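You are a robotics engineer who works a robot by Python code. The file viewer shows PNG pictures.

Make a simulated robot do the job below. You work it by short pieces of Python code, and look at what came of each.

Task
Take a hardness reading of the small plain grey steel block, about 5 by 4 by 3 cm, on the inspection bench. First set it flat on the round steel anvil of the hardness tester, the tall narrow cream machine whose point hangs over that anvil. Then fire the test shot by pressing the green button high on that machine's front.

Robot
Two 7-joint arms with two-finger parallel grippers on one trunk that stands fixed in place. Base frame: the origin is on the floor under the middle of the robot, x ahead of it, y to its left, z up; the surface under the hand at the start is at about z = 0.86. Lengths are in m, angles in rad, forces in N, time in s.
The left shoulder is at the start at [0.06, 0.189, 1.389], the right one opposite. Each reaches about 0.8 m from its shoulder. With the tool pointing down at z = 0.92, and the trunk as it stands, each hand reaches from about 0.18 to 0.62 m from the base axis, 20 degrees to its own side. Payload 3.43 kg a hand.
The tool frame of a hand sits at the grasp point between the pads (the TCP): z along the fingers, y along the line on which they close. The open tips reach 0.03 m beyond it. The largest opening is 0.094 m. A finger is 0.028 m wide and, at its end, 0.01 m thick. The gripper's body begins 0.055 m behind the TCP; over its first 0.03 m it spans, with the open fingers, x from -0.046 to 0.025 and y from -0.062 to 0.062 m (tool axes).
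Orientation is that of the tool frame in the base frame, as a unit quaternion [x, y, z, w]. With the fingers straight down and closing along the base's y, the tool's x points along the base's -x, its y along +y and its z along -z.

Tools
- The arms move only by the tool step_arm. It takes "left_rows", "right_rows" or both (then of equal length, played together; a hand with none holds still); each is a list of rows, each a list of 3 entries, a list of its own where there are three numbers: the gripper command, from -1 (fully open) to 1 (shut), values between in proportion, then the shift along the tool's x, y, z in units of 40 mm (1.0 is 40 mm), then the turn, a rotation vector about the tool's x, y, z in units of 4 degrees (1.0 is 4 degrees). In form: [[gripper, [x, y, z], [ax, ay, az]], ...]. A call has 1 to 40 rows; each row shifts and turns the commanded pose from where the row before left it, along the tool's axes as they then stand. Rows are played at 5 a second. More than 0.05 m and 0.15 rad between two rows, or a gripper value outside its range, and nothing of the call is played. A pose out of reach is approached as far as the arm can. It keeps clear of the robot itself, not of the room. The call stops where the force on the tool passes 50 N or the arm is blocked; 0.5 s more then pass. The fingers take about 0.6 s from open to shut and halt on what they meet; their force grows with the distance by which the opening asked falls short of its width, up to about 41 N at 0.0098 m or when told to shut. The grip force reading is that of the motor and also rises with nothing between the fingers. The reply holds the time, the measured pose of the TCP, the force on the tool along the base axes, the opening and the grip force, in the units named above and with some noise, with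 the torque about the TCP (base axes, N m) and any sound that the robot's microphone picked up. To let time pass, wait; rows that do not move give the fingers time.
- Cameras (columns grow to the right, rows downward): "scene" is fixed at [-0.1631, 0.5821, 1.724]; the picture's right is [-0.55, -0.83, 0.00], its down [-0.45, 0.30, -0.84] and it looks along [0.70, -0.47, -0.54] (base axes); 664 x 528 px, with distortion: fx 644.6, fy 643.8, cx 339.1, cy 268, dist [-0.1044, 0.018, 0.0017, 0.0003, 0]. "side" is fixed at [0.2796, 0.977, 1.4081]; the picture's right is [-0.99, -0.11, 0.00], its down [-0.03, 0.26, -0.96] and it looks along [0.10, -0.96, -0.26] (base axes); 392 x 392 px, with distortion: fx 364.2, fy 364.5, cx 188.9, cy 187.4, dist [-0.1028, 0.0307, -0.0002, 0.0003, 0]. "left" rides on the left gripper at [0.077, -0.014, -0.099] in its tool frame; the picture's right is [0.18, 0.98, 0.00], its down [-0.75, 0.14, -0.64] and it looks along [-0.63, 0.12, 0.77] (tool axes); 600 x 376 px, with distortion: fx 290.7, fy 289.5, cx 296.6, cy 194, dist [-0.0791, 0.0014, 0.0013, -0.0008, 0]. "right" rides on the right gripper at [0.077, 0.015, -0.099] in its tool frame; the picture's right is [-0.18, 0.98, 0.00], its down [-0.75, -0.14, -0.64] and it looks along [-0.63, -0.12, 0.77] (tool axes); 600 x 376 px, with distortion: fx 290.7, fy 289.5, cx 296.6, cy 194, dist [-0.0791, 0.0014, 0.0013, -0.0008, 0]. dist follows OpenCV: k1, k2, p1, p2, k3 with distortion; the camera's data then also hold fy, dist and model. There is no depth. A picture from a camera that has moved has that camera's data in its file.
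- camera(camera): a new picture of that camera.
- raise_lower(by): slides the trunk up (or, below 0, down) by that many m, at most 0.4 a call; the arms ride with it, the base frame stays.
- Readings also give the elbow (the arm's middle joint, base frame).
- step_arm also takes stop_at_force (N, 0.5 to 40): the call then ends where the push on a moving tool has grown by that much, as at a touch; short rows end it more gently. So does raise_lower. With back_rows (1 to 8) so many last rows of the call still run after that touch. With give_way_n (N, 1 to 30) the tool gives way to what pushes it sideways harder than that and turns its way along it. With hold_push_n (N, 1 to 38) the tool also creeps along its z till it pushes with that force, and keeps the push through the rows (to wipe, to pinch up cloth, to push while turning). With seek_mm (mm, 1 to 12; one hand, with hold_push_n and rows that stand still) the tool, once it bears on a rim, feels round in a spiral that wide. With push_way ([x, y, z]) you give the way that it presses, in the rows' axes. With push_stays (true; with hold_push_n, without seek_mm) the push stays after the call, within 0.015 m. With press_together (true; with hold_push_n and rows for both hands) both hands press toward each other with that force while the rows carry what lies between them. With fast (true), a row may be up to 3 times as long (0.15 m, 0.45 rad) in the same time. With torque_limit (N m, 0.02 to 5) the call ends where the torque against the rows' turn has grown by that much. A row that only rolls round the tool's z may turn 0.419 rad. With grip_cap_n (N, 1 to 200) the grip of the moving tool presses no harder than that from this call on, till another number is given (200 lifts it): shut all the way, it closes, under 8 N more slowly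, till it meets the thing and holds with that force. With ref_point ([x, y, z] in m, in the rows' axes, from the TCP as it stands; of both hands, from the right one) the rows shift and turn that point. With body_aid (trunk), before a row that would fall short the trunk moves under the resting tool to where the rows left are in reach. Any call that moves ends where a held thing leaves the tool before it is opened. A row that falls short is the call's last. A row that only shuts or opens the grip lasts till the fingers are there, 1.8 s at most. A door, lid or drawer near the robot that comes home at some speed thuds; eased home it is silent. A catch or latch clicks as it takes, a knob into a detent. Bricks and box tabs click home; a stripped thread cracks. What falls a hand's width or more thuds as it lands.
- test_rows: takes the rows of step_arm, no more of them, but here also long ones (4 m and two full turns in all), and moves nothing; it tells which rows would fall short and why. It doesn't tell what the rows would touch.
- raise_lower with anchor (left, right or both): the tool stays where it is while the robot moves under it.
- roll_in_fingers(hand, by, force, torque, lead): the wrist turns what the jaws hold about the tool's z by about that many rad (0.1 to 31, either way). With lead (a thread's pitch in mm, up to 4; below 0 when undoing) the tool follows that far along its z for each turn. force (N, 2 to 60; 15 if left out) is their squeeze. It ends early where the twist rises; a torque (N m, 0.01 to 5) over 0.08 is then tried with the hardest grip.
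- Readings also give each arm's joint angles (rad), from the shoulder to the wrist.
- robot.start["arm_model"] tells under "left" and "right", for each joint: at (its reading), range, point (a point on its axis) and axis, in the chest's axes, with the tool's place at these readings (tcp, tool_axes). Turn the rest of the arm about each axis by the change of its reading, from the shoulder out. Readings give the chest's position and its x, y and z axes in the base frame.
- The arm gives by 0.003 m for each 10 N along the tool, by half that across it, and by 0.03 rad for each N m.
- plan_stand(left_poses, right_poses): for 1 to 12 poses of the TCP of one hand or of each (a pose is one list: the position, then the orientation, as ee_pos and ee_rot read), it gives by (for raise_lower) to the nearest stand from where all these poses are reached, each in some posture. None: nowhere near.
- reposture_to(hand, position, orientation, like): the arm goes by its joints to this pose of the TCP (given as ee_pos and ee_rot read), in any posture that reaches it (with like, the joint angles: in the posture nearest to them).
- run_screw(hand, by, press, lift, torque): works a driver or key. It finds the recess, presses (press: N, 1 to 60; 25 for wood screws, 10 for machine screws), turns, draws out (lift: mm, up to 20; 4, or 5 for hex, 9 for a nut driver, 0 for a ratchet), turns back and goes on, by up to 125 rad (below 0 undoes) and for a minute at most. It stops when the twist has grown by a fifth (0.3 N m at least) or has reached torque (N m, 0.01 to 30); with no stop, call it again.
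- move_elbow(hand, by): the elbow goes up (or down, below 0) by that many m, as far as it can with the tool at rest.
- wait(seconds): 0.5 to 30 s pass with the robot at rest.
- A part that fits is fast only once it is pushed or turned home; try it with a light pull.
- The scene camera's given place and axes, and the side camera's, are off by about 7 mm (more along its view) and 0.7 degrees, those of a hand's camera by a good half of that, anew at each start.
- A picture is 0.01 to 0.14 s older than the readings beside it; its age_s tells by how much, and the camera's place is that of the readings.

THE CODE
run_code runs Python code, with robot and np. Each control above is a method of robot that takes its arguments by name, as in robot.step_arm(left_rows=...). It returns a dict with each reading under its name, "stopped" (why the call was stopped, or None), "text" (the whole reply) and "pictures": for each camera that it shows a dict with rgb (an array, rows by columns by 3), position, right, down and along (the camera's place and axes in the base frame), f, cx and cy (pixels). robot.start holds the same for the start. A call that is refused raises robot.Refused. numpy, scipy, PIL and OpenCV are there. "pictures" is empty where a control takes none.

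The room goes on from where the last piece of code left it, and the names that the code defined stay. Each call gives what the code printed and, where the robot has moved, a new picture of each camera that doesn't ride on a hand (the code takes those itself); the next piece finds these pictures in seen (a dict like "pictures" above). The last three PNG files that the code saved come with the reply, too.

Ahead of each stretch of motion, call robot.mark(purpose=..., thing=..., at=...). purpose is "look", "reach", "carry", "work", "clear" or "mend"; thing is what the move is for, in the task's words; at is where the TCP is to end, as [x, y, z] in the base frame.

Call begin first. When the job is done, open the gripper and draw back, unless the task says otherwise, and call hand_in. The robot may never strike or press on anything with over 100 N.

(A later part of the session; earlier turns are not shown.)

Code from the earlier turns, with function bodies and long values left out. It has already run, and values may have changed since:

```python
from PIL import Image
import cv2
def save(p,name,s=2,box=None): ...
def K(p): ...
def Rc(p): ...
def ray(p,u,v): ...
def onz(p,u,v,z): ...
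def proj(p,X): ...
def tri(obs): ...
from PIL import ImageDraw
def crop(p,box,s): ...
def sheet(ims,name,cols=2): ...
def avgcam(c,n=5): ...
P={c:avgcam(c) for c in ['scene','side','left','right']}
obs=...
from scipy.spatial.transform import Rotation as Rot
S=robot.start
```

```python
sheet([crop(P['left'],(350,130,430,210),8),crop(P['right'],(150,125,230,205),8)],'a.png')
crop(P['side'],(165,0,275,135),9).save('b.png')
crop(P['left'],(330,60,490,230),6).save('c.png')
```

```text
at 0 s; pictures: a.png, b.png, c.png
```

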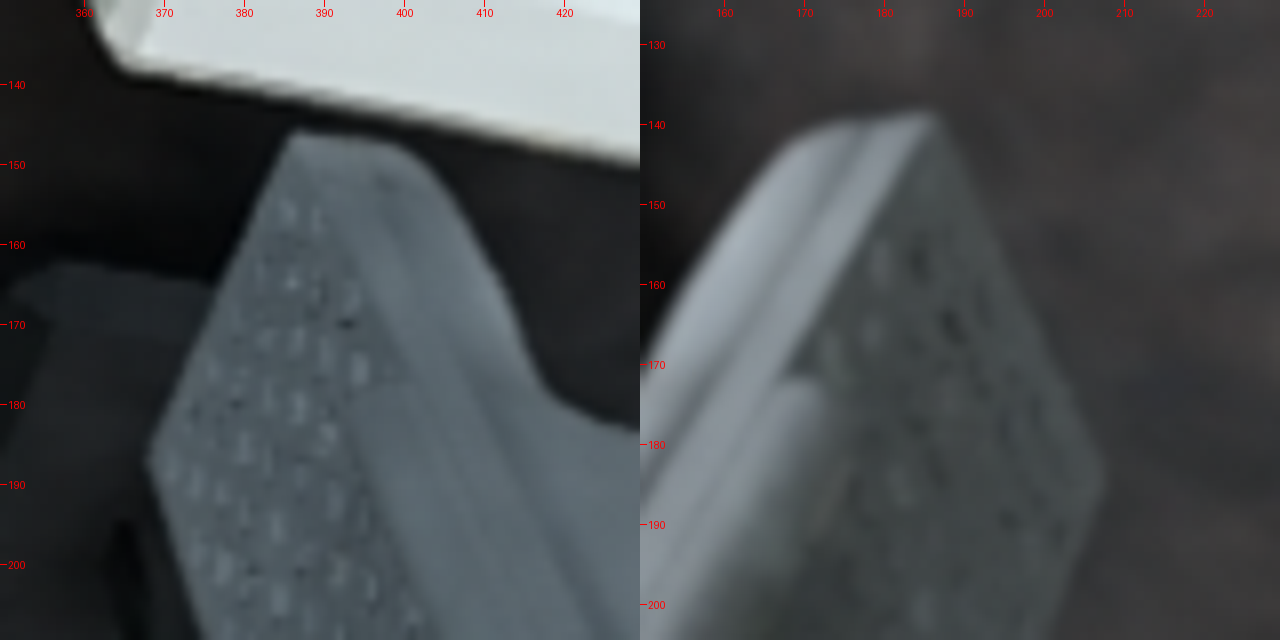

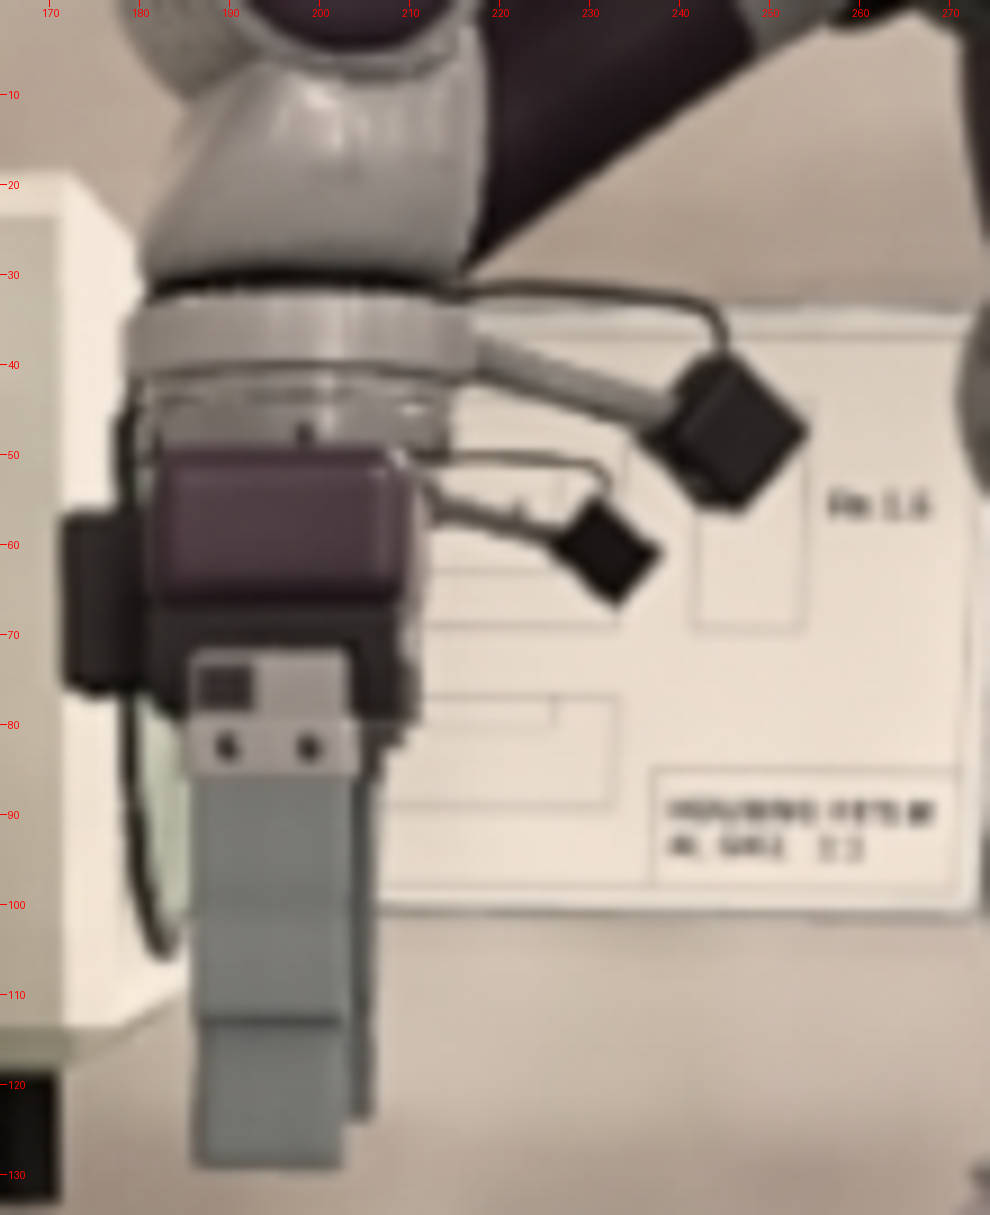

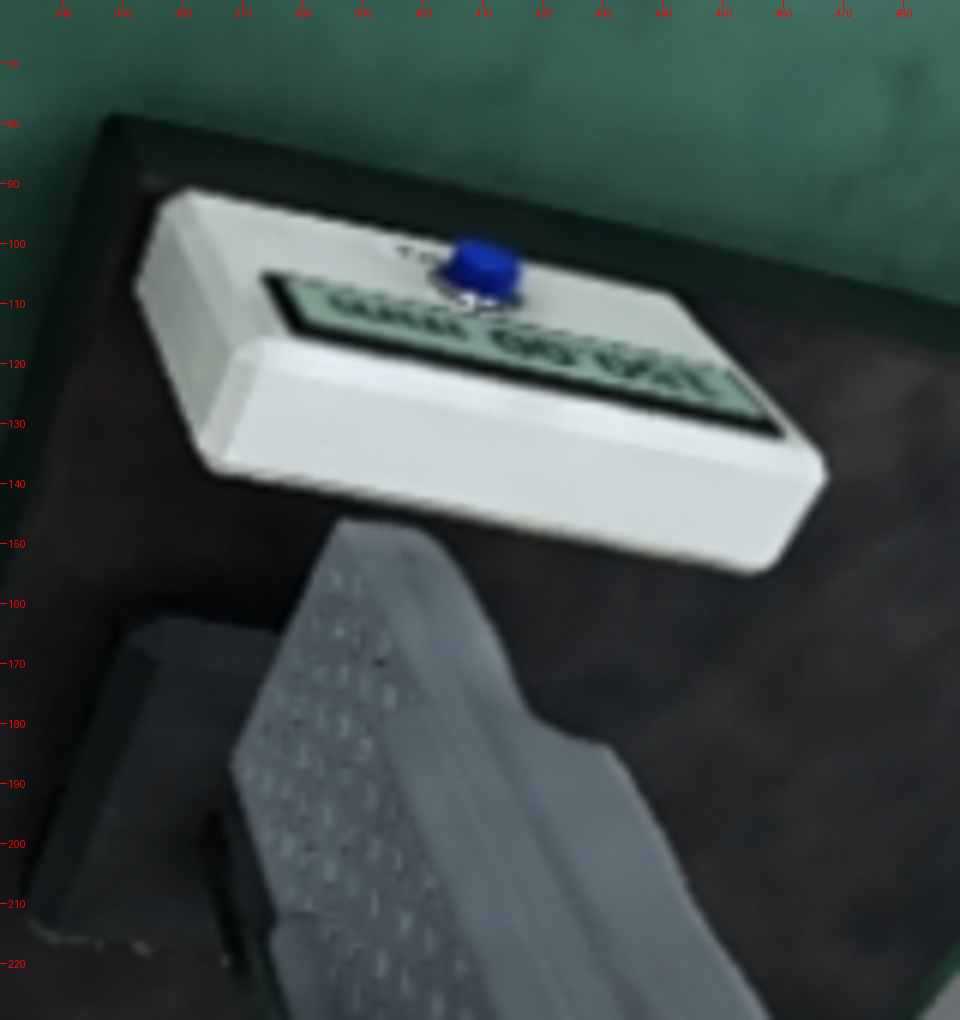

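```python
from scipy.optimize import least_squares
obs.update({
'F1':dict(scene=(321.3,444),side=(141.7,289.5),left=(233.5,93.3)),
'F2':dict(scene=(404.8,402.5),side=(154.8,258.7),left=(143.5,78.7),right=(360.3,79.3)),
'F3':dict(scene=(403.5,427),side=(155.5,277),left=(155,69),right=(356,69)),
'F4':dict(scene=(322.5,469.5),side=(142.5,311),left=(239.3,83),right=(442,55.7)),
'T1':dict(scene=(316.7,432),side=(135,284),left=(231.5,103.5)),
'T2':dict(scene=(399.3,391.3),side=(149.5,253.5),left=(140.5,89),right=(353,87.5)),
'L1':dict(scene=(309.5,442),side=(134.5,292.3),left=(241,102),right=(463,72.5)),
'disp':dict(scene=(185.7,489.3),left=(379,114.7),side=(140,313)),
'plate':dict(scene=(499,389.5),left=(50.5,43.5),right=(246,79),side=(172,250)),
})
tips=[('left',(1,1,0),dict(scene=(279.3,316.7),left=(386,145.5))),
('left',(-1,1,0),dict(left=(367.5,187))),
('left',(1,1,1),dict(scene=(271,320),side=(202.5,129.5))),
('left',(-1,1,1),dict(scene=(258.5,306.3),side=(186,129.3))),
('left',(1,-1,0),dict(scene=(357,287.6),left=(196.6,113.5))),
('left',(-1,-1,0),dict(scene=(343,276),left=(197.3,161))),
('left',(1,-1,1),dict(scene=(364,284.5),side=(206,124))),
('right',(1,1,0),dict(scene=(513,218.5),right=(396,103))),
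('right',(-1,1,1),dict(scene=(492.5,212))),
('right',(1,-1,0),dict(right=(186.3,138.3))),
('right',(-1,-1,0),dict(right=(208,185))),
]
cams=['scene','side','left','right']
def adj(p,x):
    q=dict(p);R=Rc(p);R2=R@Rot.from_rotvec(x[3:6]).as_matrix()
    q['position']=p['position']+R@x[:3];q['right'],q['down'],q['along']=R2.T
    return q
names=list(obs)
X0=np.array([tri([(P[c],*uv) for c,uv in obs[k].items()])[0] for k in names])
def res(x):
    Q={c:adj(P[c],x[6*i:6*i+6]) for i,c in enumerate(cams)}
    r=[]
    for i,c in enumerate(cams):
        s=1 if i<2 else .6
        r+=list(x[6*i:6*i+3]/(np.array([.006,.006,.012])*s))+list(x[6*i+3:6*i+6]/(0.009*s))
    g,tz=x[24:26]; r+=[g/.002,tz/.002]
    for h,(sx,sy,o),ob in tips:
        p=np.array(S[h+'_ee_pos']);R=Rot.from_quat(S[h+'_ee_rot']).as_matrix()
        X=p+R@np.array([sx*.014,sy*(.047+g+.01*o),.03+tz])
        for c,uv in ob.items(): r+=list((proj(Q[c],X)[0]-uv)/1.0)
    XX=x[26:].reshape(-1,3)
    for k,X in zip(names,XX):
        for c,uv in obs[k].items(): r+=list((proj(Q[c],X)[0]-uv)/0.6)
    d=dict(zip(names,XX))
    for a,b in [('F1','F2'),('F3','F4'),('T1','T2')]: r.append((d[a][2]-d[b][2])/.0005)
    return np.array(r)
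sol=least_squares(res,np.r_[np.zeros(26),X0.ravel()],loss='soft_l1',x_scale=0.01)
x=sol.x;print(sol.cost,np.abs(res(x)).max());print(x[:24].reshape(4,6).round(4),x[24:26])
cal={c:x[6*i:6*i+6].copy() for i,c in enumerate(cams)}
Q={c:adj(P[c],cal[c]) for c in cams}
W=dict(zip(names,x[26:].reshape(-1,3)))
for k in names: print(k,W[k].round(4),[np.round(proj(Q[c],W[k])[0]-uv,1).tolist() for c,uv in obs[k].items()])
def onp(p,u,v,ax,val):
    o,d=ray(p,u,v); return o+d*(val-o[ax])/d[ax]
ya=W['anvil'][1]
print('indenter',onp(Q['side'],100,199.7,1,ya))
for uv in [(254,47.5),(247,57),(244,38),(244,33)]: print('cam',onp(Q['side'],*uv,1,0.285)-S['left_ee_pos'])
for uv in [(171,56),(171,77),(178,35),(178,42),(217,35),(218.5,10),(190,5)]: print('body',onp(Q['side'],*uv,1,0.30)-S['left_ee_pos'])
```

```text
40.00682560632413 13.745086704189665
[[-0.0044 -0.0049  0.0014  0.0051 -0.0058  0.0053]
 [ 0.     -0.0008 -0.0048 -0.004   0.014   0.0006]
 [ 0.0027 -0.0018  0.0009  0.003   0.0082 -0.0028]
 [ 0.001  -0.001   0.0119 -0.0025  0.0014  0.0007]] [ 0.00073471 -0.00050505]
A [0.5715 0.3253 0.8875] [[0.2, 0.1], [-0.1, 0.0], [-0.1, 0.1], [0.1, 0.0]]
B [0.5467 0.2814 0.8864] [[0.0, 0.1], [-0.0, 0.0], [-0.2, -0.6], [0.2, 0.6]]
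C [0.5782 0.263  0.8868] [[0.1, -0.3], [0.2, 0.7], [-0.2, 0.1], [0.3, 0.0]]
D [0.6039 0.3067 0.8871] [[-0.5, -0.4], [-0.1, -0.1], [-0.1, -0.4], [-0.2, -0.6]]
anvil [0.5862 0.1281 1.0272] [[-0.0, -0.1], [0.1, 0.1]]
btn [0.4656 0.1296 1.2591] [[-0.1, 0.1], [0.1, -0.1], [-0.0, 0.1]]
F1 [0.4668 0.2121 0.933 ] [[0.7, -0.2], [0.1, 0.2], [0.6, 0.3]]
F2 [0.4663 0.0427 0.933 ] [[-0.1, 0.4], [-0.1, -0.1], [-0.4, -0.0], [0.1, 0.1]]
F3 [0.4658 0.0425 0.8731] [[-0.3, 0.3], [-0.1, 0.1], [0.2, -0.3], [-1.0, 0.2]]
F4 [0.4664 0.213  0.8729] [[0.0, -0.6], [0.3, -0.1], [0.1, -0.2], [0.3, 0.1]]
T1 [0.4825 0.2112 0.9464] [[0.5, -0.2], [0.3, 0.3], [0.4, 0.5]]
T2 [0.4815 0.0409 0.9464] [[1.1, 0.5], [-0.1, 0.4], [-0.4, -0.0], [8.2, 2.8]]
L1 [0.4811 0.2272 0.9341] [[-0.1, -0.3], [0.1, -0.0], [0.4, 0.2], [-0.4, -0.5]]
disp [0.4143 0.4543 1.0387] [[-0.1, 0.4], [-0.1, -0.4], [-1.0, -0.9]]
plate [ 0.4473 -0.1773  0.8626] [[-1.2, 0.3], [0.0, 0.3], [-1.1, -0.5], [0.0, -1.2]]
indenter [0.58668734 0.1280655  1.13353229]
cam [-0.10084585 -0.0151      0.11242988]
cam [-0.08886347 -0.0151      0.0957932 ]
cam [-0.08238983 -0.0151      0.12878926]
cam [-0.08212015 -0.0151      0.1373977 ]
body [ 4.79227214e-02 -1.00000000e-04  9.64644343e-02]
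body [ 4.81669126e-02 -1.00000000e-04  5.95478395e-02]
body [ 3.51212232e-02 -1.00000000e-04  1.32556879e-01]
body [ 3.51477940e-02 -1.00000000e-04  1.20563835e-01]
body [-3.41790927e-02 -1.00000000e-04  1.32010108e-01]
body [-3.60675068e-02 -1.00000000e-04  1.73918210e-01]
body [ 1.38627139e-02 -1.00000000e-04  1.82860889e-01]
at 0 s; pictures: none, as the robot has not moved
```

```python
del obs['T2']['right']
sol=least_squares(res,x,loss='soft_l1',x_scale=0.01);x=sol.x
cal={c:x[6*i:6*i+6].copy() for i,c in enumerate(cams)}
Q={c:adj(P[c],cal[c]) for c in cams}
W=dict(zip(names,x[26:].reshape(-1,3)))
for k in ['A','B','C','D','anvil','btn']: print(k,W[k].round(4))
def T(**o): 
    X,e=tri([(Q[c],*uv) for c,uv in o.items()]); return X.round(4),[a.tolist() for a in e]
print('head bottom front-left',T(scene=(314,306.3),side=(127.5,187.3)))
print('head side lower front',T(scene=(305,301.5),side=(126,182.6)))
print('head side lower rear',onp(Q['side'],37.5,180.3,1,0.21))
print('head top',onp(Q['side'],124,88,1,0.2))
print('column front-left low',T(scene=(254,346.7),side=(45,271.5)))
print('disp top rear',T(scene=(181,463),side=(119.5,302),left=(367,138)))
print('disp top front',T(scene=(189,478),side=(134.5,303.5),left=(373,121)))
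print('plate corner',onz(Q['left'],347.5,78.5,0.86),onz(Q['left'],352,88.5,0.91),onz(Q['left'],301,246,0.86))
print('block bottom',T(scene=(235.5,463),side=(87.5,340.7)),T(scene=(264,461.5),left=(268.3,121.3),right=(468.3,87.7)))
print('yellow',T(scene=(80,321),left=(380,243)))
print('anvil edge',[onz(Q['scene'],*uv,W['anvil'][2]).round(4) for uv in [(293.5,342),(356.7,342),(325,322.5),(325,362.5)]])
print('bench edge',onz(Q['side'],220,300,0.86),onz(Q['side'],218,390,0.86))
print('chest front',onp(Q['side'],268.5,150,1,0),onp(Q['side'],305,185,1,0.2))
print('tray',onz(Q['side'],212,262,0.86))
```

```text
A [0.5711 0.3259 0.8884]
B [0.5464 0.282  0.8872]
C [0.5779 0.2636 0.8876]
D [0.6035 0.3072 0.8879]
anvil [0.5859 0.1287 1.0278]
btn [0.4656 0.1298 1.2592]
head bottom front-left (array([0.4923, 0.2033, 1.1895]), [[-0.1, -0.3], [0.2, 0.2]])
head side lower front (array([0.4911, 0.2184, 1.2045]), [[-0.1, -0.3], [0.2, 0.2]])
head side lower rear [0.70660022 0.21       1.20234921]
head top [0.49278602 0.2        1.40876381]
column front-left low (array([0.7187, 0.2042, 0.9618]), [[-0.0, -0.1], [0.0, 0.1]])
disp top rear (array([0.4511, 0.4449, 1.0506]), [[-0.6, -0.5], [-0.3, -0.2], [-0.1, -1.0]])
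disp top front (array([0.4229, 0.4451, 1.0489]), [[-0.5, -0.7], [0.5, 0.3], [-0.3, -0.1]])
plate corner [0.4198372 0.4310813 0.86     ] [0.42284776 0.43358385 0.91      ] [0.95905533 0.44254311 0.86      ]
block bottom (array([0.5692, 0.3261, 0.8617]), [[-0.1, -0.5], [0.3, 0.3]]) (array([0.5467, 0.2831, 0.8597]), [[-0.2, -0.3], [0.1, -0.5], [-0.1, 0.2]])
yellow (array([0.5849, 0.4936, 1.1947]), [[13.9, 18.6], [4.6, 19.6]])
anvil edge [array([0.6162, 0.1742, 1.0278]), array([0.5554, 0.0838, 1.0278]), array([0.633 , 0.0993, 1.0278]), array([0.5403, 0.158 , 1.0278])]
bench edge [0.27517895 0.12306361 0.86      ] [0.27391681 0.43387213 0.86      ]
chest front [0.15725383 0.         1.24790819] [0.09823623 0.2        1.20586096]
tray [ 0.30453015 -0.09737776  0.86      ]
at 0 s; pictures: none, as the robot has not moved
```

```python
AM=S['arm_model']['left']; ch=np.array(S['chest position'])
w=np.array(S['left_ee_pos'])+[0,0,0.205]; ax=np.array(AM['axis'][5])
im=crop(Q['scene'],(230,0,460,230),5); d=ImageDraw.Draw(im)
def dot(X,col,box=(230,0),s=5,c='scene'):
    for u,v in proj(Q[c],X): 
        xx,yy=(u-box[0]+.5)*s,(v-box[1]+.5)*s; d.ellipse([xx-2,yy-2,xx+2,yy+2],fill=col)
dot(np.array([w+ax*t for t in np.arange(-0.05,0.051,0.01)]),(255,0,0)); dot(w,(0,255,0))
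e1=np.cross(ax,[0,0,1]);e2=np.array([0,0,1])
dot(np.array([w+ax*0.03+0.03*(np.cos(a)*e1+np.sin(a)*e2) for a in np.arange(0,6.28,.2)]),(0,255,255))
im.save('a.png')
def ori(az,el):
    az,el=np.radians([az,el])
    z=np.array([np.cos(el)*np.cos(az),np.cos(el)*np.sin(az),-np.sin(el)]);y=np.array([-np.sin(az),np.cos(az),0])
    return Rot.from_matrix(np.stack([np.cross(y,z),y,z],1))
poses=[[0.563,0.301,0.893,*ori(-26,35).as_quat()],[0.573,0.128,1.061,*ori(0,35).as_quat()],[0.44,0.13,1.26,*ori(0,25).as_quat()],[0.39,0.13,1.26,*ori(0,25).as_quat()],[0.40,0.13,1.1,*ori(0,35).as_quat()]]
print(robot.plan_stand(left_poses=[list(map(float,p)) for p in poses])['text'])
for p in poses: print(robot.plan_stand(left_poses=[list(map(float,p))])['text'])
print('gauge column base',onz(Q['scene'],88,449,0.94), 'top', onp(Q['scene'],22,229,1,0.53))
```

```text
by: -0.3
by: -0.2
by: 0.0
by: 0.0
by: -0.3
by: 0.0
gauge column base [0.65851024 0.53965754 0.94      ] top [0.76182466 0.53       1.29592547]
at 0 s; pictures: scene, side, a.png
```

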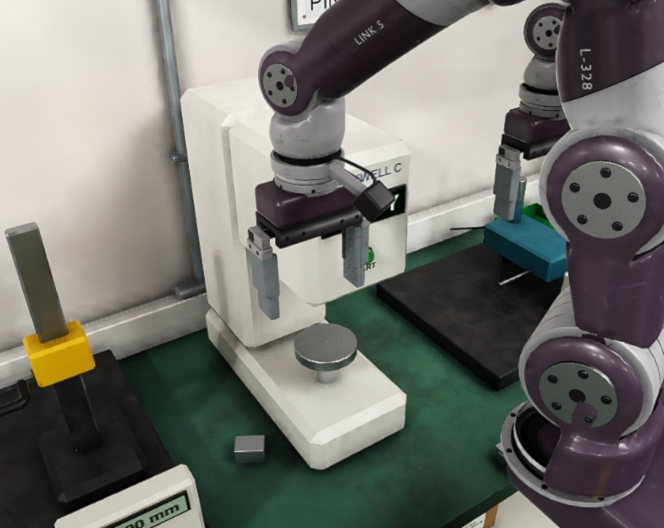

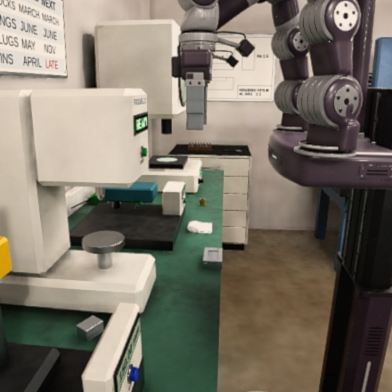

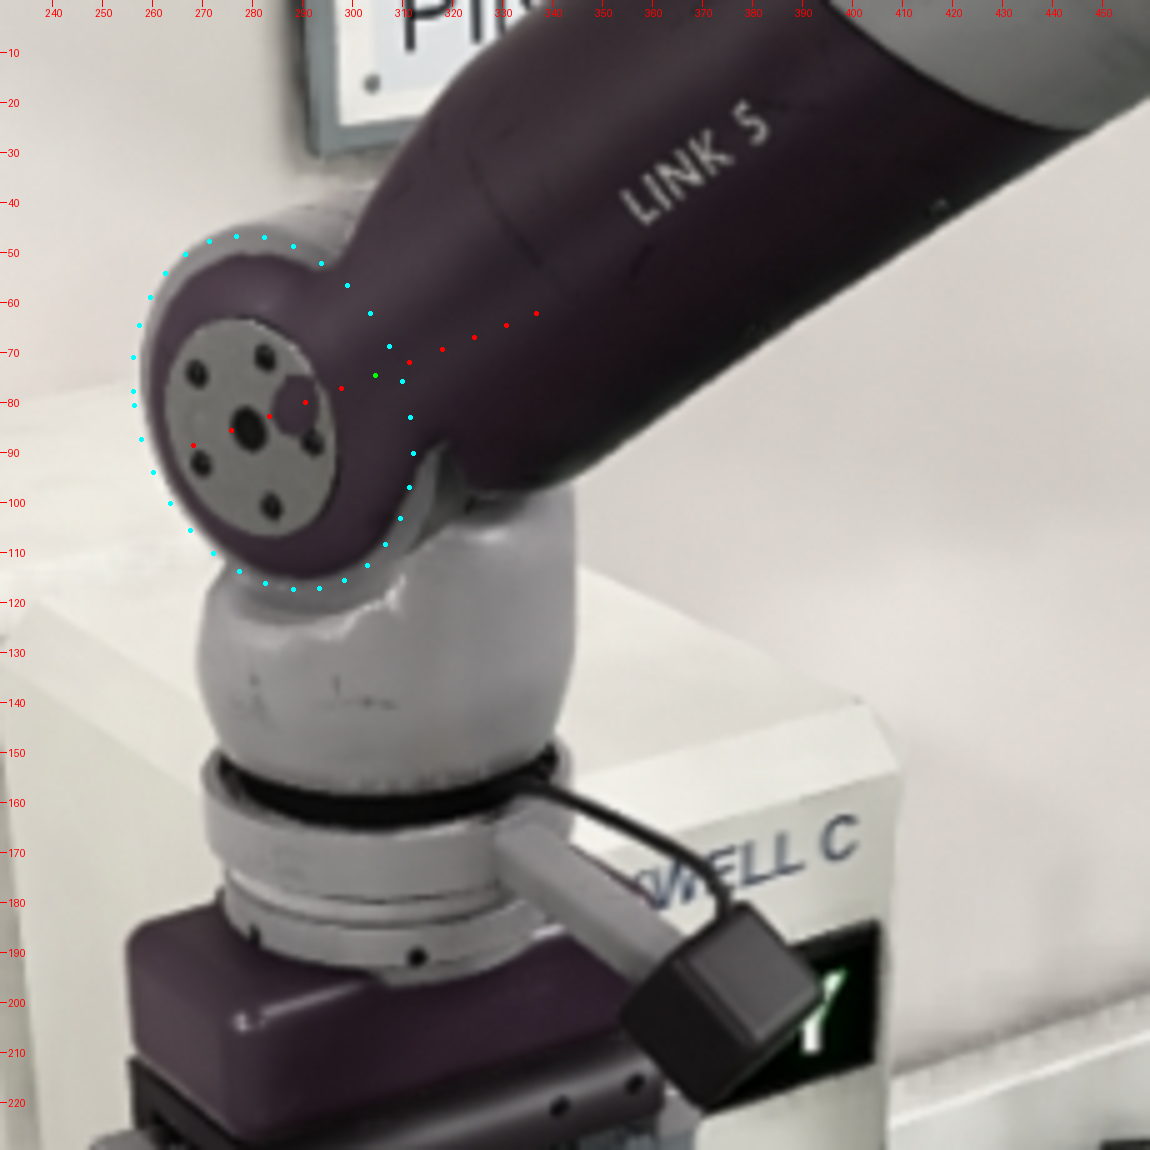

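```python
q0=np.array(AM['at']);rng=np.array(AM['range']);pts=np.array(AM['point']);axs=np.array(AM['axis']);axs/=np.linalg.norm(axs,axis=1)[:,None]
tcp0=np.array(AM['tcp']);R0=np.array(AM['tool_axes']).T
def fk(q,dz):
    R=np.eye(3);t=np.zeros(3);J=[]
    for i in range(7):
        J.append(R@pts[i]+t)
        Ri=Rot.from_rotvec(axs[i]*(q[i]-q0[i])).as_matrix()
        t=R@(pts[i]-Ri@pts[i])+t;R=R@Ri
    o=ch+[0,0,dz]
    return R@tcp0+t+o,R@R0,np.array(J)+o
def ik(p,R,dz,qi):
    def f(q):
        a,b,_=fk(q,dz);return np.r_[(a-p)*10,Rot.from_matrix(b@R.as_matrix().T).as_rotvec()*2,(q-qi)*0.02]
    s=least_squares(f,np.clip(qi,rng[:,0]+.011,rng[:,1]-.011),bounds=(rng[:,0]+.01,rng[:,1]-.01))
    return s.x,np.linalg.norm(s.fun[:3])/10
keys=[((0.42,0.30,1.08),-15,55),((0.52,0.32,0.96),-27,35),((0.563,0.301,0.893),-27,35),((0.565,0.30,1.07),0,35),((0.573,0.128,1.07),0,35),((0.50,0.128,1.08),0,35),((0.44,0.128,1.13),0,35),((0.415,0.128,1.2),0,35),((0.405,0.128,1.268),0,35),((0.44,0.128,1.268),0,35)]
for dz in [-0.2,-0.25,-0.3,-0.35]:
    q=q0.copy();print(dz)
    for p,az,el in keys:
        q,e=ik(np.array(p),ori(az,el),dz,q);J=fk(q,dz)[2]
        print('  ',p,round(e,4),q.round(2),J[3].round(3),J[5].round(3))
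```

```text
-0.2
   (0.42, 0.3, 1.08) 0.0001 [ 0.52 -0.3   1.05  1.7   1.09  0.47 -1.73] [0.134 0.231 1.434] [0.307 0.33  1.248]
   (0.52, 0.32, 0.96) 0.0 [ 0.59  0.34  1.29  0.99  1.66  0.8  -2.49] [0.234 0.305 1.295] [0.37  0.396 1.078]
   (0.563, 0.301, 0.893) 0.0 [ 0.49  0.68  1.2   0.76  1.77  0.76 -2.53] [0.272 0.302 1.231] [0.413 0.377 1.011]
   (0.565, 0.3, 1.07) 0.0 [ 0.32 -0.09  1.35  1.14  2.19  0.32 -2.41] [0.199 0.234 1.364] [0.397 0.3   1.188]
   (0.573, 0.128, 1.07) 0.0063 [-0.1  -0.26  1.65  0.85  2.85  0.03 -2.79] [0.181 0.176 1.338] [0.413 0.152 1.196]
   (0.5, 0.128, 1.08) 0.0112 [-0.07 -0.3   1.24  1.59  2.85  0.31 -2.82] [0.16  0.181 1.407] [0.344 0.168 1.206]
   (0.44, 0.128, 1.13) 0.0137 [-0.07 -0.3   0.75  2.14  2.85  0.37 -2.83] [0.112 0.185 1.469] [0.284 0.173 1.258]
   (0.415, 0.128, 1.2) 0.0125 [-0.11 -0.3   0.3   2.39  2.85  0.17 -2.79] [0.046 0.19  1.5  ] [0.256 0.167 1.328]
   (0.405, 0.128, 1.268) 0.0001 [-0.33 -0.3   0.02  2.43  1.81 -0.27 -1.63] [0.004 0.207 1.503] [0.237 0.128 1.386]
   (0.44, 0.128, 1.268) 0.0 [-0.28 -0.21  0.05  2.32  1.74 -0.23 -1.59] [0.037 0.194 1.507] [0.272 0.128 1.386]
-0.25
   (0.42, 0.3, 1.08) 0.0001 [ 0.52 -0.16  0.63  1.93  1.    0.5  -1.63] [0.125 0.226 1.423] [0.307 0.33  1.248]
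   (0.52, 0.32, 0.96) 0.0 [ 0.59  0.32  1.    1.32  1.67  0.8  -2.51] [0.236 0.306 1.297] [0.37  0.396 1.078]
   (0.563, 0.301, 0.893) 0.0 [ 0.49  0.59  0.99  1.09  1.8   0.76 -2.57] [0.278 0.305 1.236] [0.413 0.377 1.011]
   (0.565, 0.3, 1.07) 0.0 [ 0.32 -0.03  0.98  1.43  2.17  0.32 -2.38] [0.198 0.234 1.362] [0.397 0.3   1.188]
   (0.573, 0.128, 1.07) 0.0002 [-0.17 -0.3   1.48  1.02  1.49 -0.14 -1.39] [0.17  0.169 1.32 ] [0.406 0.128 1.188]
   (0.5, 0.128, 1.08) 0.0001 [-0.22 -0.3   1.03  1.75  0.59 -0.33 -0.44] [0.141 0.17  1.387] [0.332 0.128 1.198]
   (0.44, 0.128, 1.13) 0.0 [-0.28 -0.3   0.55  2.22  0.72 -0.35 -0.53] [0.083 0.181 1.437] [0.272 0.128 1.248]
   (0.415, 0.128, 1.2) 0.0001 [-0.31 -0.26  0.07  2.43  1.47 -0.25 -1.29] [0.023 0.2   1.455] [0.247 0.128 1.317]
   (0.405, 0.128, 1.268) 0.0001 [-0.33 -0.3  -0.11  2.35  2.34 -0.37 -2.18] [-0.014  0.213  1.451] [0.237 0.128 1.385]
   (0.44, 0.128, 1.268) 0.0 [-0.28 -0.19 -0.1   2.26  2.37 -0.32 -2.23] [0.019 0.2   1.458] [0.272 0.128 1.386]
-0.3
   (0.42, 0.3, 1.08) 0.0 [ 0.52 -0.    0.16  2.14  0.86  0.56 -1.46] [0.11  0.217 1.4  ] [0.307 0.33  1.248]
   (0.52, 0.32, 0.96) 0.0 [ 0.59  0.4   0.56  1.67  1.67  0.8  -2.51] [0.236 0.306 1.297] [0.37  0.396 1.078]
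   (0.563, 0.301, 0.893) 0.0 [ 0.49  0.63  0.6   1.48  1.83  0.77 -2.61] [0.284 0.308 1.24 ] [0.413 0.377 1.011]
   (0.565, 0.3, 1.07) 0.0 [ 0.32  0.14  0.47  1.76  2.12  0.31 -2.32] [0.194 0.233 1.357] [0.397 0.3   1.188]
   (0.573, 0.128, 1.07) 0.0001 [-0.17 -0.3   1.27  1.17  1.94 -0.15 -1.84] [0.162 0.17  1.303] [0.405 0.128 1.188]
   (0.5, 0.128, 1.08) 0.0001 [-0.22 -0.3   0.82  1.82  0.89 -0.23 -0.74] [0.119 0.175 1.362] [0.332 0.128 1.198]
   (0.44, 0.128, 1.13) 0.0 [-0.28 -0.3   0.35  2.24  1.22 -0.24 -1.04] [0.053 0.19  1.398] [0.272 0.128 1.247]
   (0.415, 0.128, 1.2) 0.0001 [-0.31 -0.3   0.    2.32  2.19 -0.31 -2.03] [1.000e-03 2.070e-01 1.403e+00] [0.247 0.128 1.317]
   (0.405, 0.128, 1.268) 0.0 [-0.33 -0.3  -0.14  2.2   2.59 -0.53 -2.46] [-0.021  0.215  1.399] [0.237 0.128 1.386]
   (0.44, 0.128, 1.268) 0.0 [-0.28 -0.2  -0.13  2.11  2.64 -0.48 -2.52] [0.01  0.202 1.407] [0.272 0.128 1.386]
-0.35
   (0.42, 0.3, 1.08) 0.0 [ 0.52  0.04 -0.07  2.15  0.69  0.69 -1.25] [0.09  0.206 1.358] [0.306 0.33  1.248]
   (0.52, 0.32, 0.96) 0.0 [ 0.59  0.41  0.31  1.83  1.58  0.8  -2.39] [0.221 0.296 1.282] [0.37  0.396 1.078]
   (0.563, 0.301, 0.893) 0.0 [ 0.49  0.6   0.37  1.67  1.77  0.76 -2.53] [0.272 0.302 1.231] [0.413 0.377 1.011]
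   (0.565, 0.3, 1.07) 0.0 [ 0.32  0.24  0.1   1.91  1.75  0.27 -1.95] [0.177 0.227 1.332] [0.397 0.3   1.187]
   (0.573, 0.128, 1.07) 0.0001 [-0.17 -0.03  0.6   1.61  1.64 -0.14 -1.54] [0.167 0.169 1.314] [0.405 0.128 1.188]
   (0.5, 0.128, 1.08) 0.0 [-0.22 -0.3   0.66  1.85  1.55 -0.18 -1.42] [0.098 0.179 1.328] [0.332 0.128 1.198]
   (0.44, 0.128, 1.13) 0.0001 [-0.28 -0.3   0.19  2.21  2.   -0.25 -1.85] [0.03  0.196 1.353] [0.272 0.128 1.247]
   (0.415, 0.128, 1.2) 0.0 [-0.31 -0.3  -0.07  2.2   2.54 -0.45 -2.4 ] [-0.011  0.211  1.351] [0.247 0.128 1.318]
   (0.405, 0.128, 1.268) 0.0 [-0.33 -0.29 -0.16  2.02  2.72 -0.69 -2.61] [-0.019  0.215  1.35 ] [0.237 0.128 1.386]
   (0.44, 0.128, 1.268) 0.0 [-0.28 -0.19 -0.15  1.93  2.76 -0.64 -2.67] [0.011 0.202 1.357] [0.272 0.128 1.386]
at 0 s; pictures: none, as the robot has not moved
```

```python
from scipy.interpolate import PchipInterpolator
from scipy.spatial.transform import Slerp
def cur(r): return np.array(r['left_ee_pos']),Rot.from_quat(r['left_ee_rot'])
def gcmd(gap): return float(np.clip(1-2*gap/0.094,-1,1))
def torows(p,R,path):
    rows=[]
    for p2,R2,g in path:
        rows.append([float(g),(R.inv().apply(p2-p)/0.04).tolist(),(np.degrees((R.inv()*R2).as_rotvec())/4).tolist()]);p,R=p2,R2
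    return rows
def spline(keys,n,ease=True):
    # keys: x,y,z,az,el,g
    k=np.array(keys,float);d=np.maximum(np.linalg.norm(np.diff(k[:,:3],axis=0),axis=1)/0.04,np.linalg.norm(np.diff(k[:,3:5],axis=0),axis=1)/7)
    s=np.r_[0,np.cumsum(d)];f=PchipInterpolator(s/s[-1],k)
    t=np.arange(1,n+1)/n
    if ease: t=0.4*t+0.6*(0.5-0.5*np.cos(np.pi*t))
    return [(v[:3],ori(v[3],v[4]),float(np.clip(v[5],-1,1))) for v in f(t)]
boxes={'bench':((0.275,-1,0.8),(1,1,0.86)),'tbase':((0.466,0.028,0.86),(0.92,0.228,0.947)),'head':((0.477,0.038,1.204),(0.72,0.219,1.41)),'head2':((0.488,0.048,1.189),(0.72,0.208,1.41)),
'col':((0.715,0.038,0.9),(0.92,0.219,1.41)),'indenter':((0.574,0.116,1.134),(0.598,0.14,1.2)),'disp':((0.41,0.438,0.86),(0.485,0.63,1.052)),'plate':((0.42,0.43,0.86),(0.96,0.9,0.915)),'gauge':((0.6,0.48,0.9),(0.8,0.6,1.3)),'anvil':((0.531,0.073,0.947),(0.641,0.184,1.028))}
def boxpts(lo,hi,n=5): return np.array(np.meshgrid(*[np.linspace(a,b,n) for a,b in zip(lo,hi)])).reshape(3,-1).T
def handpts(gap):
    h=gap/2
    parts={'fing':np.r_[boxpts((-.014,h,0),(.014,h+.01,.03)),boxpts((-.014,-h-.01,0),(.014,-h,.03)),boxpts((-.014,h,-.06),(.014,h+.016,0)),boxpts((-.014,-h-.016,-.06),(.014,-h,0))],
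    'body':boxpts((-.025,-.062,-.105),(.025,.062,-.055),7),'bump':boxpts((-.048,-.04,-.097),(-.02,.04,-.055),7),
    'cam':np.array([(a,y,b) for a,b in [(.101,-.112),(.087,-.094),(.069,-.11),(.083,-.129),(.083,-.138)] for y in(-.032,0.002)]),
    'wrist':np.array([(r*np.cos(a),r*np.sin(a),z) for z in np.arange(-.105,-.24,-.005) for r in [.036 if z>-.17 else .042] for a in np.arange(0,6.28,.2)])}
    return parts
def clear(path,gap=None):
    out={}
    for i,(p,R,g) in enumerate(path):
        for pn,pp in handpts(gap if gap is not None else (1-g)/2*.094).items():
            X=R.apply(pp)+p
            for bn,(lo,hi) in boxes.items():
                dd=np.maximum(np.array(lo)-X,X-np.array(hi));d=(np.linalg.norm(np.maximum(dd,0),axis=1)+np.minimum(dd.max(1),0)).min()
                if d<0.035 and d<out.get((pn,bn),(9,))[0]: out[pn,bn]=(round(float(d),4),i)
    return out
bc=np.mean([W[k] for k in 'ABCD'],0);la=(W['A']-W['B']+W['D']-W['C']);print(bc,np.degrees(np.arctan2(la[1],la[0]))-90)
AZ=-28;hd=np.array([np.cos(np.radians(AZ)),np.sin(np.radians(AZ)),0])
G=bc-0.012*hd;G[2]=0.893
robot.mark(purpose='reach',thing='small grey steel block',at=G.tolist())
r=robot.raise_lower(by=-0.33);print(r['text'])
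p,R=cur(r)
pre=G-0.015*hd+[0,0,0.05];go=gcmd(0.076)
path=spline([[*p,0,90,-1],[0.44,0.305,1.0,-10,60,-0.8],[*pre,AZ,35,go]],14)
full=path+[(G,ori(AZ,35),go)]
print(clear(full))
print(robot.test_rows(left_rows=torows(p,R,full))['text'])
```

```text
[0.57470128 0.29466823 0.88777349] -29.882721664174085
time_s: 4.5
left_ee_pos: [0.3289, 0.3008, 1.0396]
left_ee_rot: [0.0, 1.0, -0.001, 0.0]
left_contact_force: [-0.1, 0.1, -0.4]
left_ft_torque: [-0.02, 0.01, 0.0]
left_finger_gap: 0.094
left_gripper_force: 0.0
left_joint angles: [0.394, 0.101, -0.106, 2.201, 0.0, 0.946, -0.394]
left_elbow: [0.1078, 0.2089, 1.373]
right_ee_pos: [0.3445, -0.052, 1.04]
right_ee_rot: [0.0, 1.0, -0.001, 0.0]
right_contact_force: [-1.2, -0.2, 0.1]
right_ft_torque: [-0.01, 0.03, 0.05]
right_finger_gap: 0.094
right_gripper_force: 0.1
right_joint angles: [-0.445, 0.185, -0.122, 2.114, 0.0, 0.965, 0.445]
right_elbow: [0.1289, -0.1584, 1.3695]
trunk travel left (down, up): [-0.631, 0.359]
chest position: [0.001, 0.0007, 1.0586]
chest axes: [[1.0, 0.0, -0.0008], [0.0, 1.0, -0.0006], [0.0008, 0.0006, 1.0]]
{('fing', 'tbase'): (0.0146, 14), ('body', 'disp'): (0.0295, 13), ('wrist', 'disp'): (0.0089, 14), ('fing', 'bench'): (0.0043, 14), ('body', 'tbase'): (0.032, 14), ('body', 'plate'): (0.033, 14), ('cam', 'bench'): (0.0145, 14)}
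every row is in reach
at 5 s; pictures: scene, side
```

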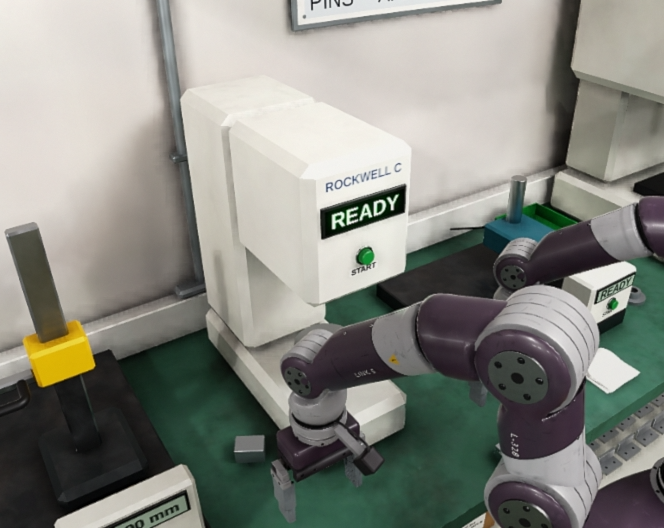

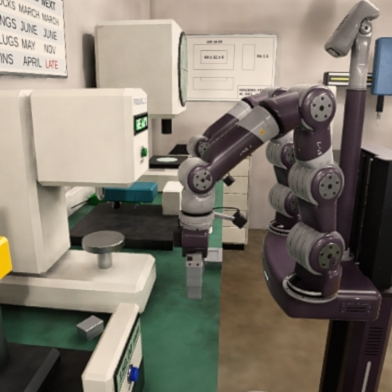

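```python
def cam(c,n=4): return adj(avgcam(c,n),cal[c])
def overlay(q,X,box=None,s=2):
    box=box or (0,0,q['rgb'].shape[1],q['rgb'].shape[0])
    im=crop(q,box,s) if s>3 else Image.fromarray(q['rgb'].astype(np.uint8)).crop(box).resize(((box[2]-box[0])*s,(box[3]-box[1])*s),Image.BICUBIC)
    d=ImageDraw.Draw(im)
    X=np.atleast_2d(X);X=X[(X-q['position'])@q['along']>0.02]
    for u,v in proj(q,X):
        xx,yy=(u-box[0]+.5)*s,(v-box[1]+.5)*s; d.ellipse([xx-2,yy-2,xx+2,yy+2],fill=(255,0,0))
    return im
L1=cam('left');SC1=cam('scene');R1=cam('right')
WW=np.array(list(W.values()))
overlay(L1,WW).save('a.png');overlay(SC1,WW,(335,230,395,290),10).save('b.png');overlay(R1,WW).save('c.png')
```

```text
at 5 s; pictures: a.png, b.png, c.png
```

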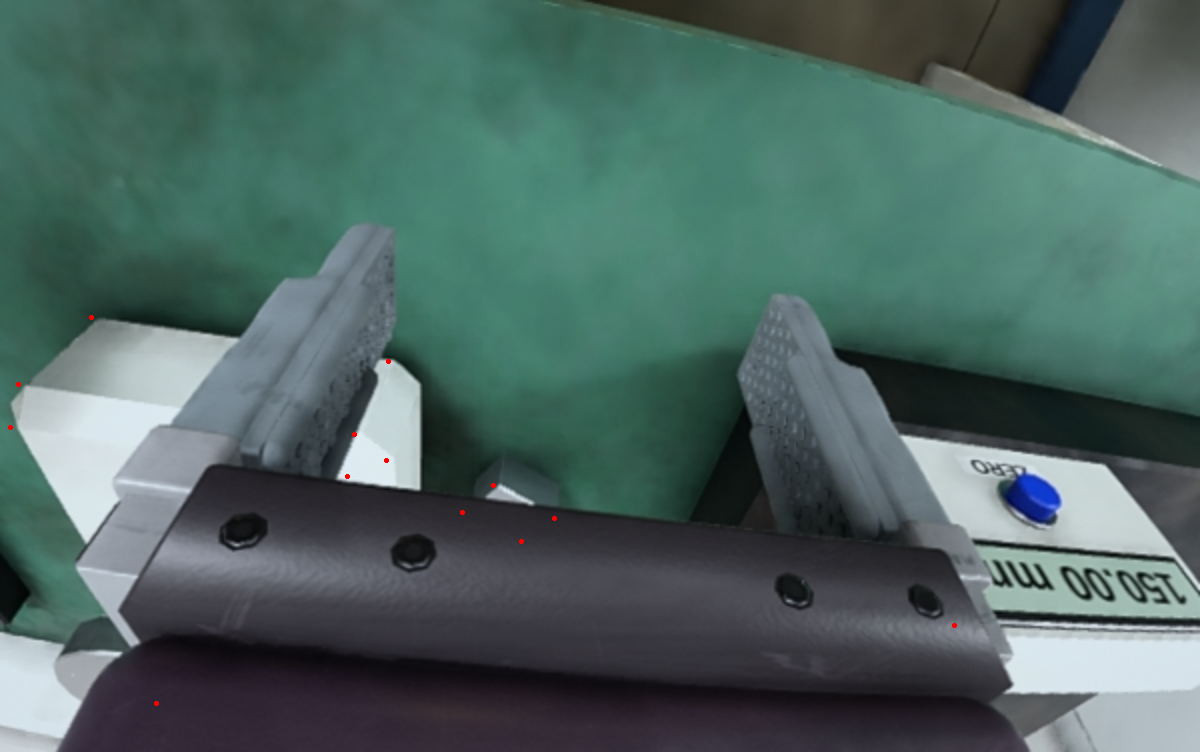

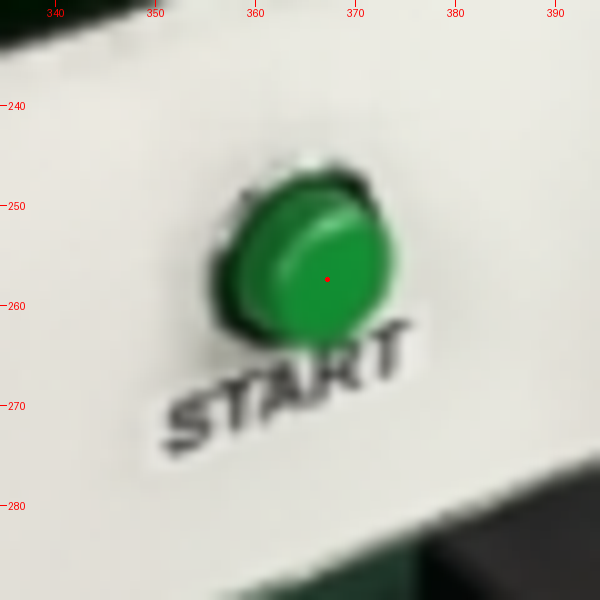

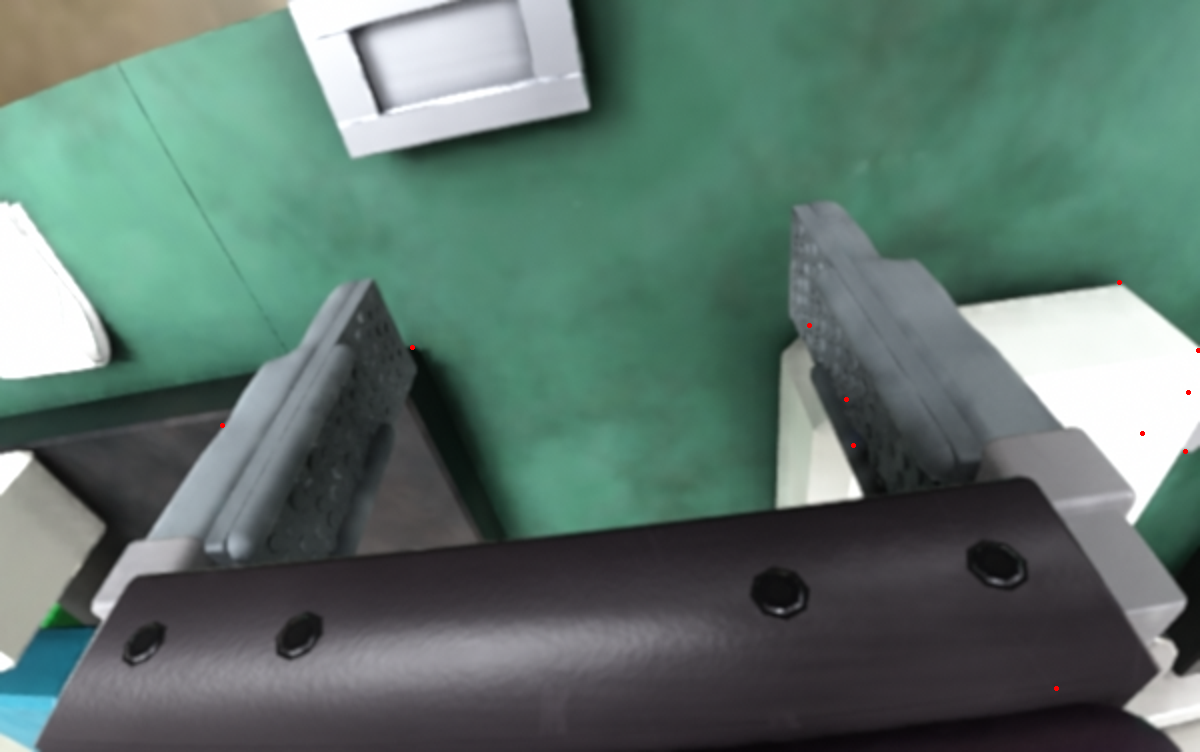

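```python
AZ=-25;hd=np.array([np.cos(np.radians(AZ)),np.sin(np.radians(AZ)),0])
G=bc-0.012*hd;G[2]=0.893
pre=G-0.012*hd+[0,0,0.045]
path=spline([[*p,0,90,-1],[0.44,0.305,1.0,-10,60,-0.8],[*pre,AZ,35,go]],14)
full=path+[(G,ori(AZ,35),go)]
print(clear(full))
t=robot.test_rows(left_rows=torows(p,R,full))['text'];print(t)
if 'every row' in t:
    robot.mark(purpose='reach',thing='small grey steel block',at=G.tolist())
    r=robot.step_arm(left_rows=torows(p,R,path));print(r['text'],pre)
    L2=cam('left');overlay(L2,WW).save('a.png')
```

```text
{('fing', 'tbase'): (0.0145, 14), ('wrist', 'disp'): (0.0189, 14), ('body', 'disp'): (0.0347, 13), ('fing', 'bench'): (0.0043, 14), ('body', 'tbase'): (0.0285, 14), ('cam', 'bench'): (0.0145, 14)}
every row is in reach
time_s: 8.3
left_ee_pos: [0.553, 0.3034, 0.9376]
left_ee_rot: [0.19, 0.867, -0.099, 0.45]
left_contact_force: [0.0, 0.3, 0.4]
left_ft_torque: [0.0, -0.03, -0.03]
left_finger_gap: 0.0769
left_gripper_force: 0.0
left_joint angles: [0.497, 0.431, 0.501, 1.66, 1.751, 0.73, -2.464]
left_elbow: [0.2488, 0.2897, 1.2708]
right_ee_pos: [0.3478, -0.0523, 1.0391]
right_ee_rot: [0.0, 1.0, -0.001, 0.0]
right_contact_force: [0.3, 0.2, 0.0]
right_ft_torque: [-0.03, -0.01, 0.01]
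right_finger_gap: 0.094
right_gripper_force: 0.2
right_joint angles: [-0.445, 0.185, -0.122, 2.115, -0.002, 0.963, 0.445]
right_elbow: [0.1289, -0.1584, 1.3695]
left joints allow a turn about the tool's z of: [1.047, -5.585]
trunk travel left (down, up): [-0.631, 0.359]
chest position: [0.0012, 0.0007, 1.0581]
chest axes: [[1.0, 0.0, -0.0013], [0.0, 1.0, -0.0008], [0.0013, 0.0008, 1.0]] [0.5529499  0.30481107 0.938     ]
at 8 s; pictures: scene, side, a.png
```

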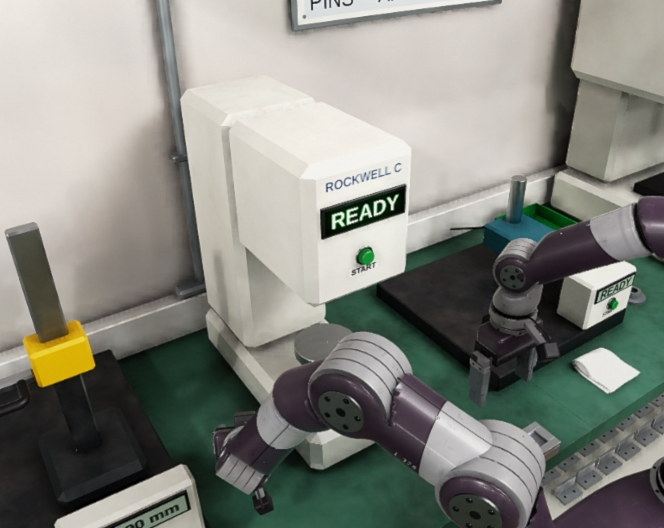

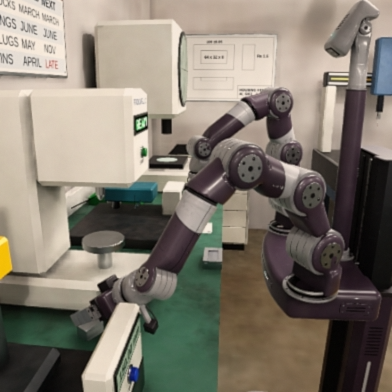

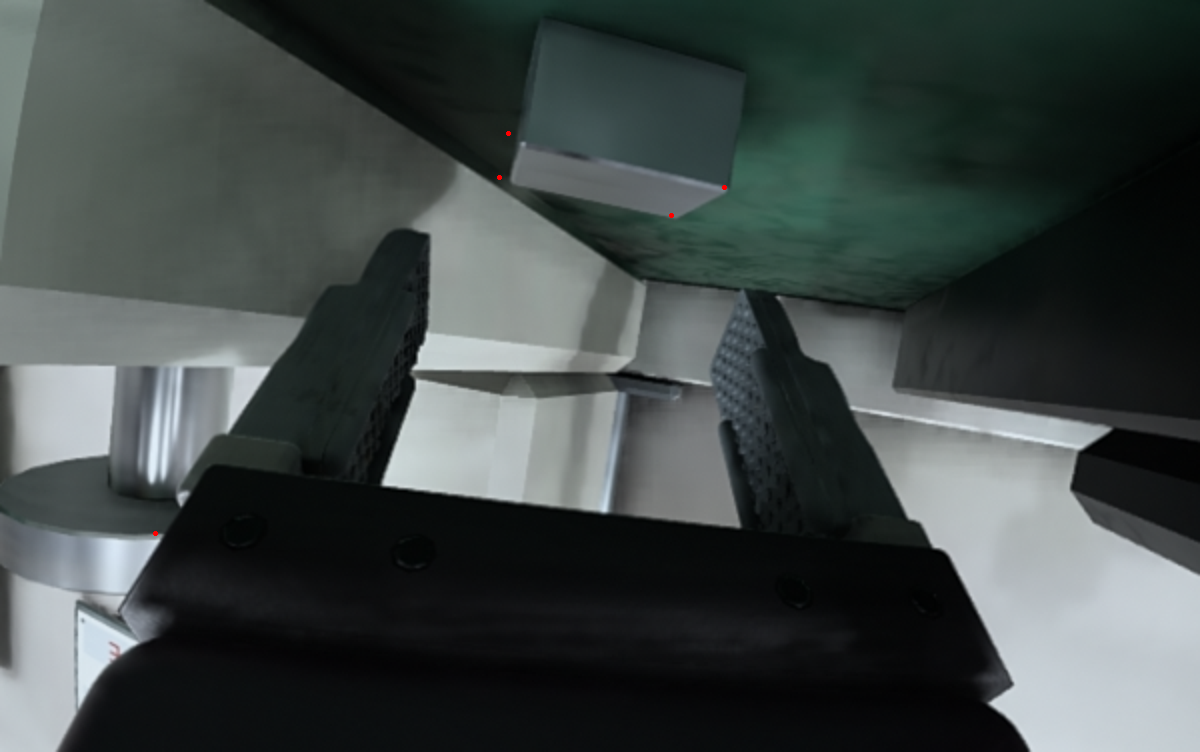

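```python
uvs={'A':(727,190),'B':(519,141),'C':(510,181),'D':(674,217),'Ab':(746,72),'Bb':(541,17)}
sg={'A':(-1,1,1),'B':(-1,-1,1),'C':(1,-1,1),'D':(1,1,1),'Ab':(-1,1,0),'Bb':(-1,-1,0)}
def corner(v,k):
    s=sg[k];return v[:3]+Rot.from_euler('z',v[3]).apply([s[0]*v[4]/2,s[1]*v[5]/2,s[2]*v[6]])
def f(v):
    e=[(proj(L2,corner(v,k))[0]-(np.array(uv)/2-.5))/1.5 for k,uv in uvs.items()]
    for k in 'ABCD':
        for c,uv in obs[k].items(): e.append(proj(Q[c],corner(v,k))[0]-uv)
    return np.concatenate(e)
s=least_squares(f,[.575,.295,.86,-.52,.037,.05,.028],x_scale=.01);vb=s.x;print(vb.round(4),np.degrees(vb[3]),np.abs(s.fun).max())
G=vb[:3]-0.012*hd;G[2]=vb[2]+0.033
p,R=cur(r)
down=spline([[*p,AZ,35,go],[*G,-27,35,go]],5)
AZ2=-17;hd2=np.array([np.cos(np.radians(AZ2)),np.sin(np.radians(AZ2)),0])
PL=W['anvil']-0.012*hd2+[0,0,0.033]
carry=spline([[*G,-27,35,1],[G[0]-.005,G[1],0.97,-25,35,1],[0.54,0.27,1.06,-21,35,1],[0.53,0.2,1.078,-18,35,1],[0.54,0.145,1.075,AZ2,35,1]],16)
full=down+carry+[(PL+[0,0,.008],ori(AZ2,35),1)]
print(clear(down));print(clear(full[5:],0.05))
print(robot.test_rows(left_rows=torows(p,R,full))['text'])
```

```text
[ 0.5752  0.2959  0.8607 -0.5301  0.0367  0.049   0.0276] -30.375327477825323 1.5096613447183245
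{('fing', 'tbase'): (0.0154, 4), ('wrist', 'disp'): (0.0111, 4), ('fing', 'bench'): (0.005, 4), ('body', 'tbase'): (0.0317, 4), ('cam', 'bench'): (0.0152, 4), ('body', 'plate'): (0.0337, 4)}
{('fing', 'bench'): (0.0146, 0), ('fing', 'tbase'): (0.0271, 0), ('body', 'tbase'): (0.0326, 0), ('cam', 'bench'): (0.0248, 0), ('wrist', 'disp'): (0.0117, 0), ('fing', 'anvil'): (0.0122, 16), ('bump', 'head'): (0.031, 11), ('bump', 'head2'): (0.0165, 12), ('wrist', 'head2'): (0.0099, 16), ('wrist', 'head'): (0.0112, 16), ('body', 'head2'): (0.0335, 14), ('body', 'indenter'): (0.0318, 16), ('bump', 'indenter'): (0.016, 16)}
every row is in reach
at 8 s; pictures: scene, side
```

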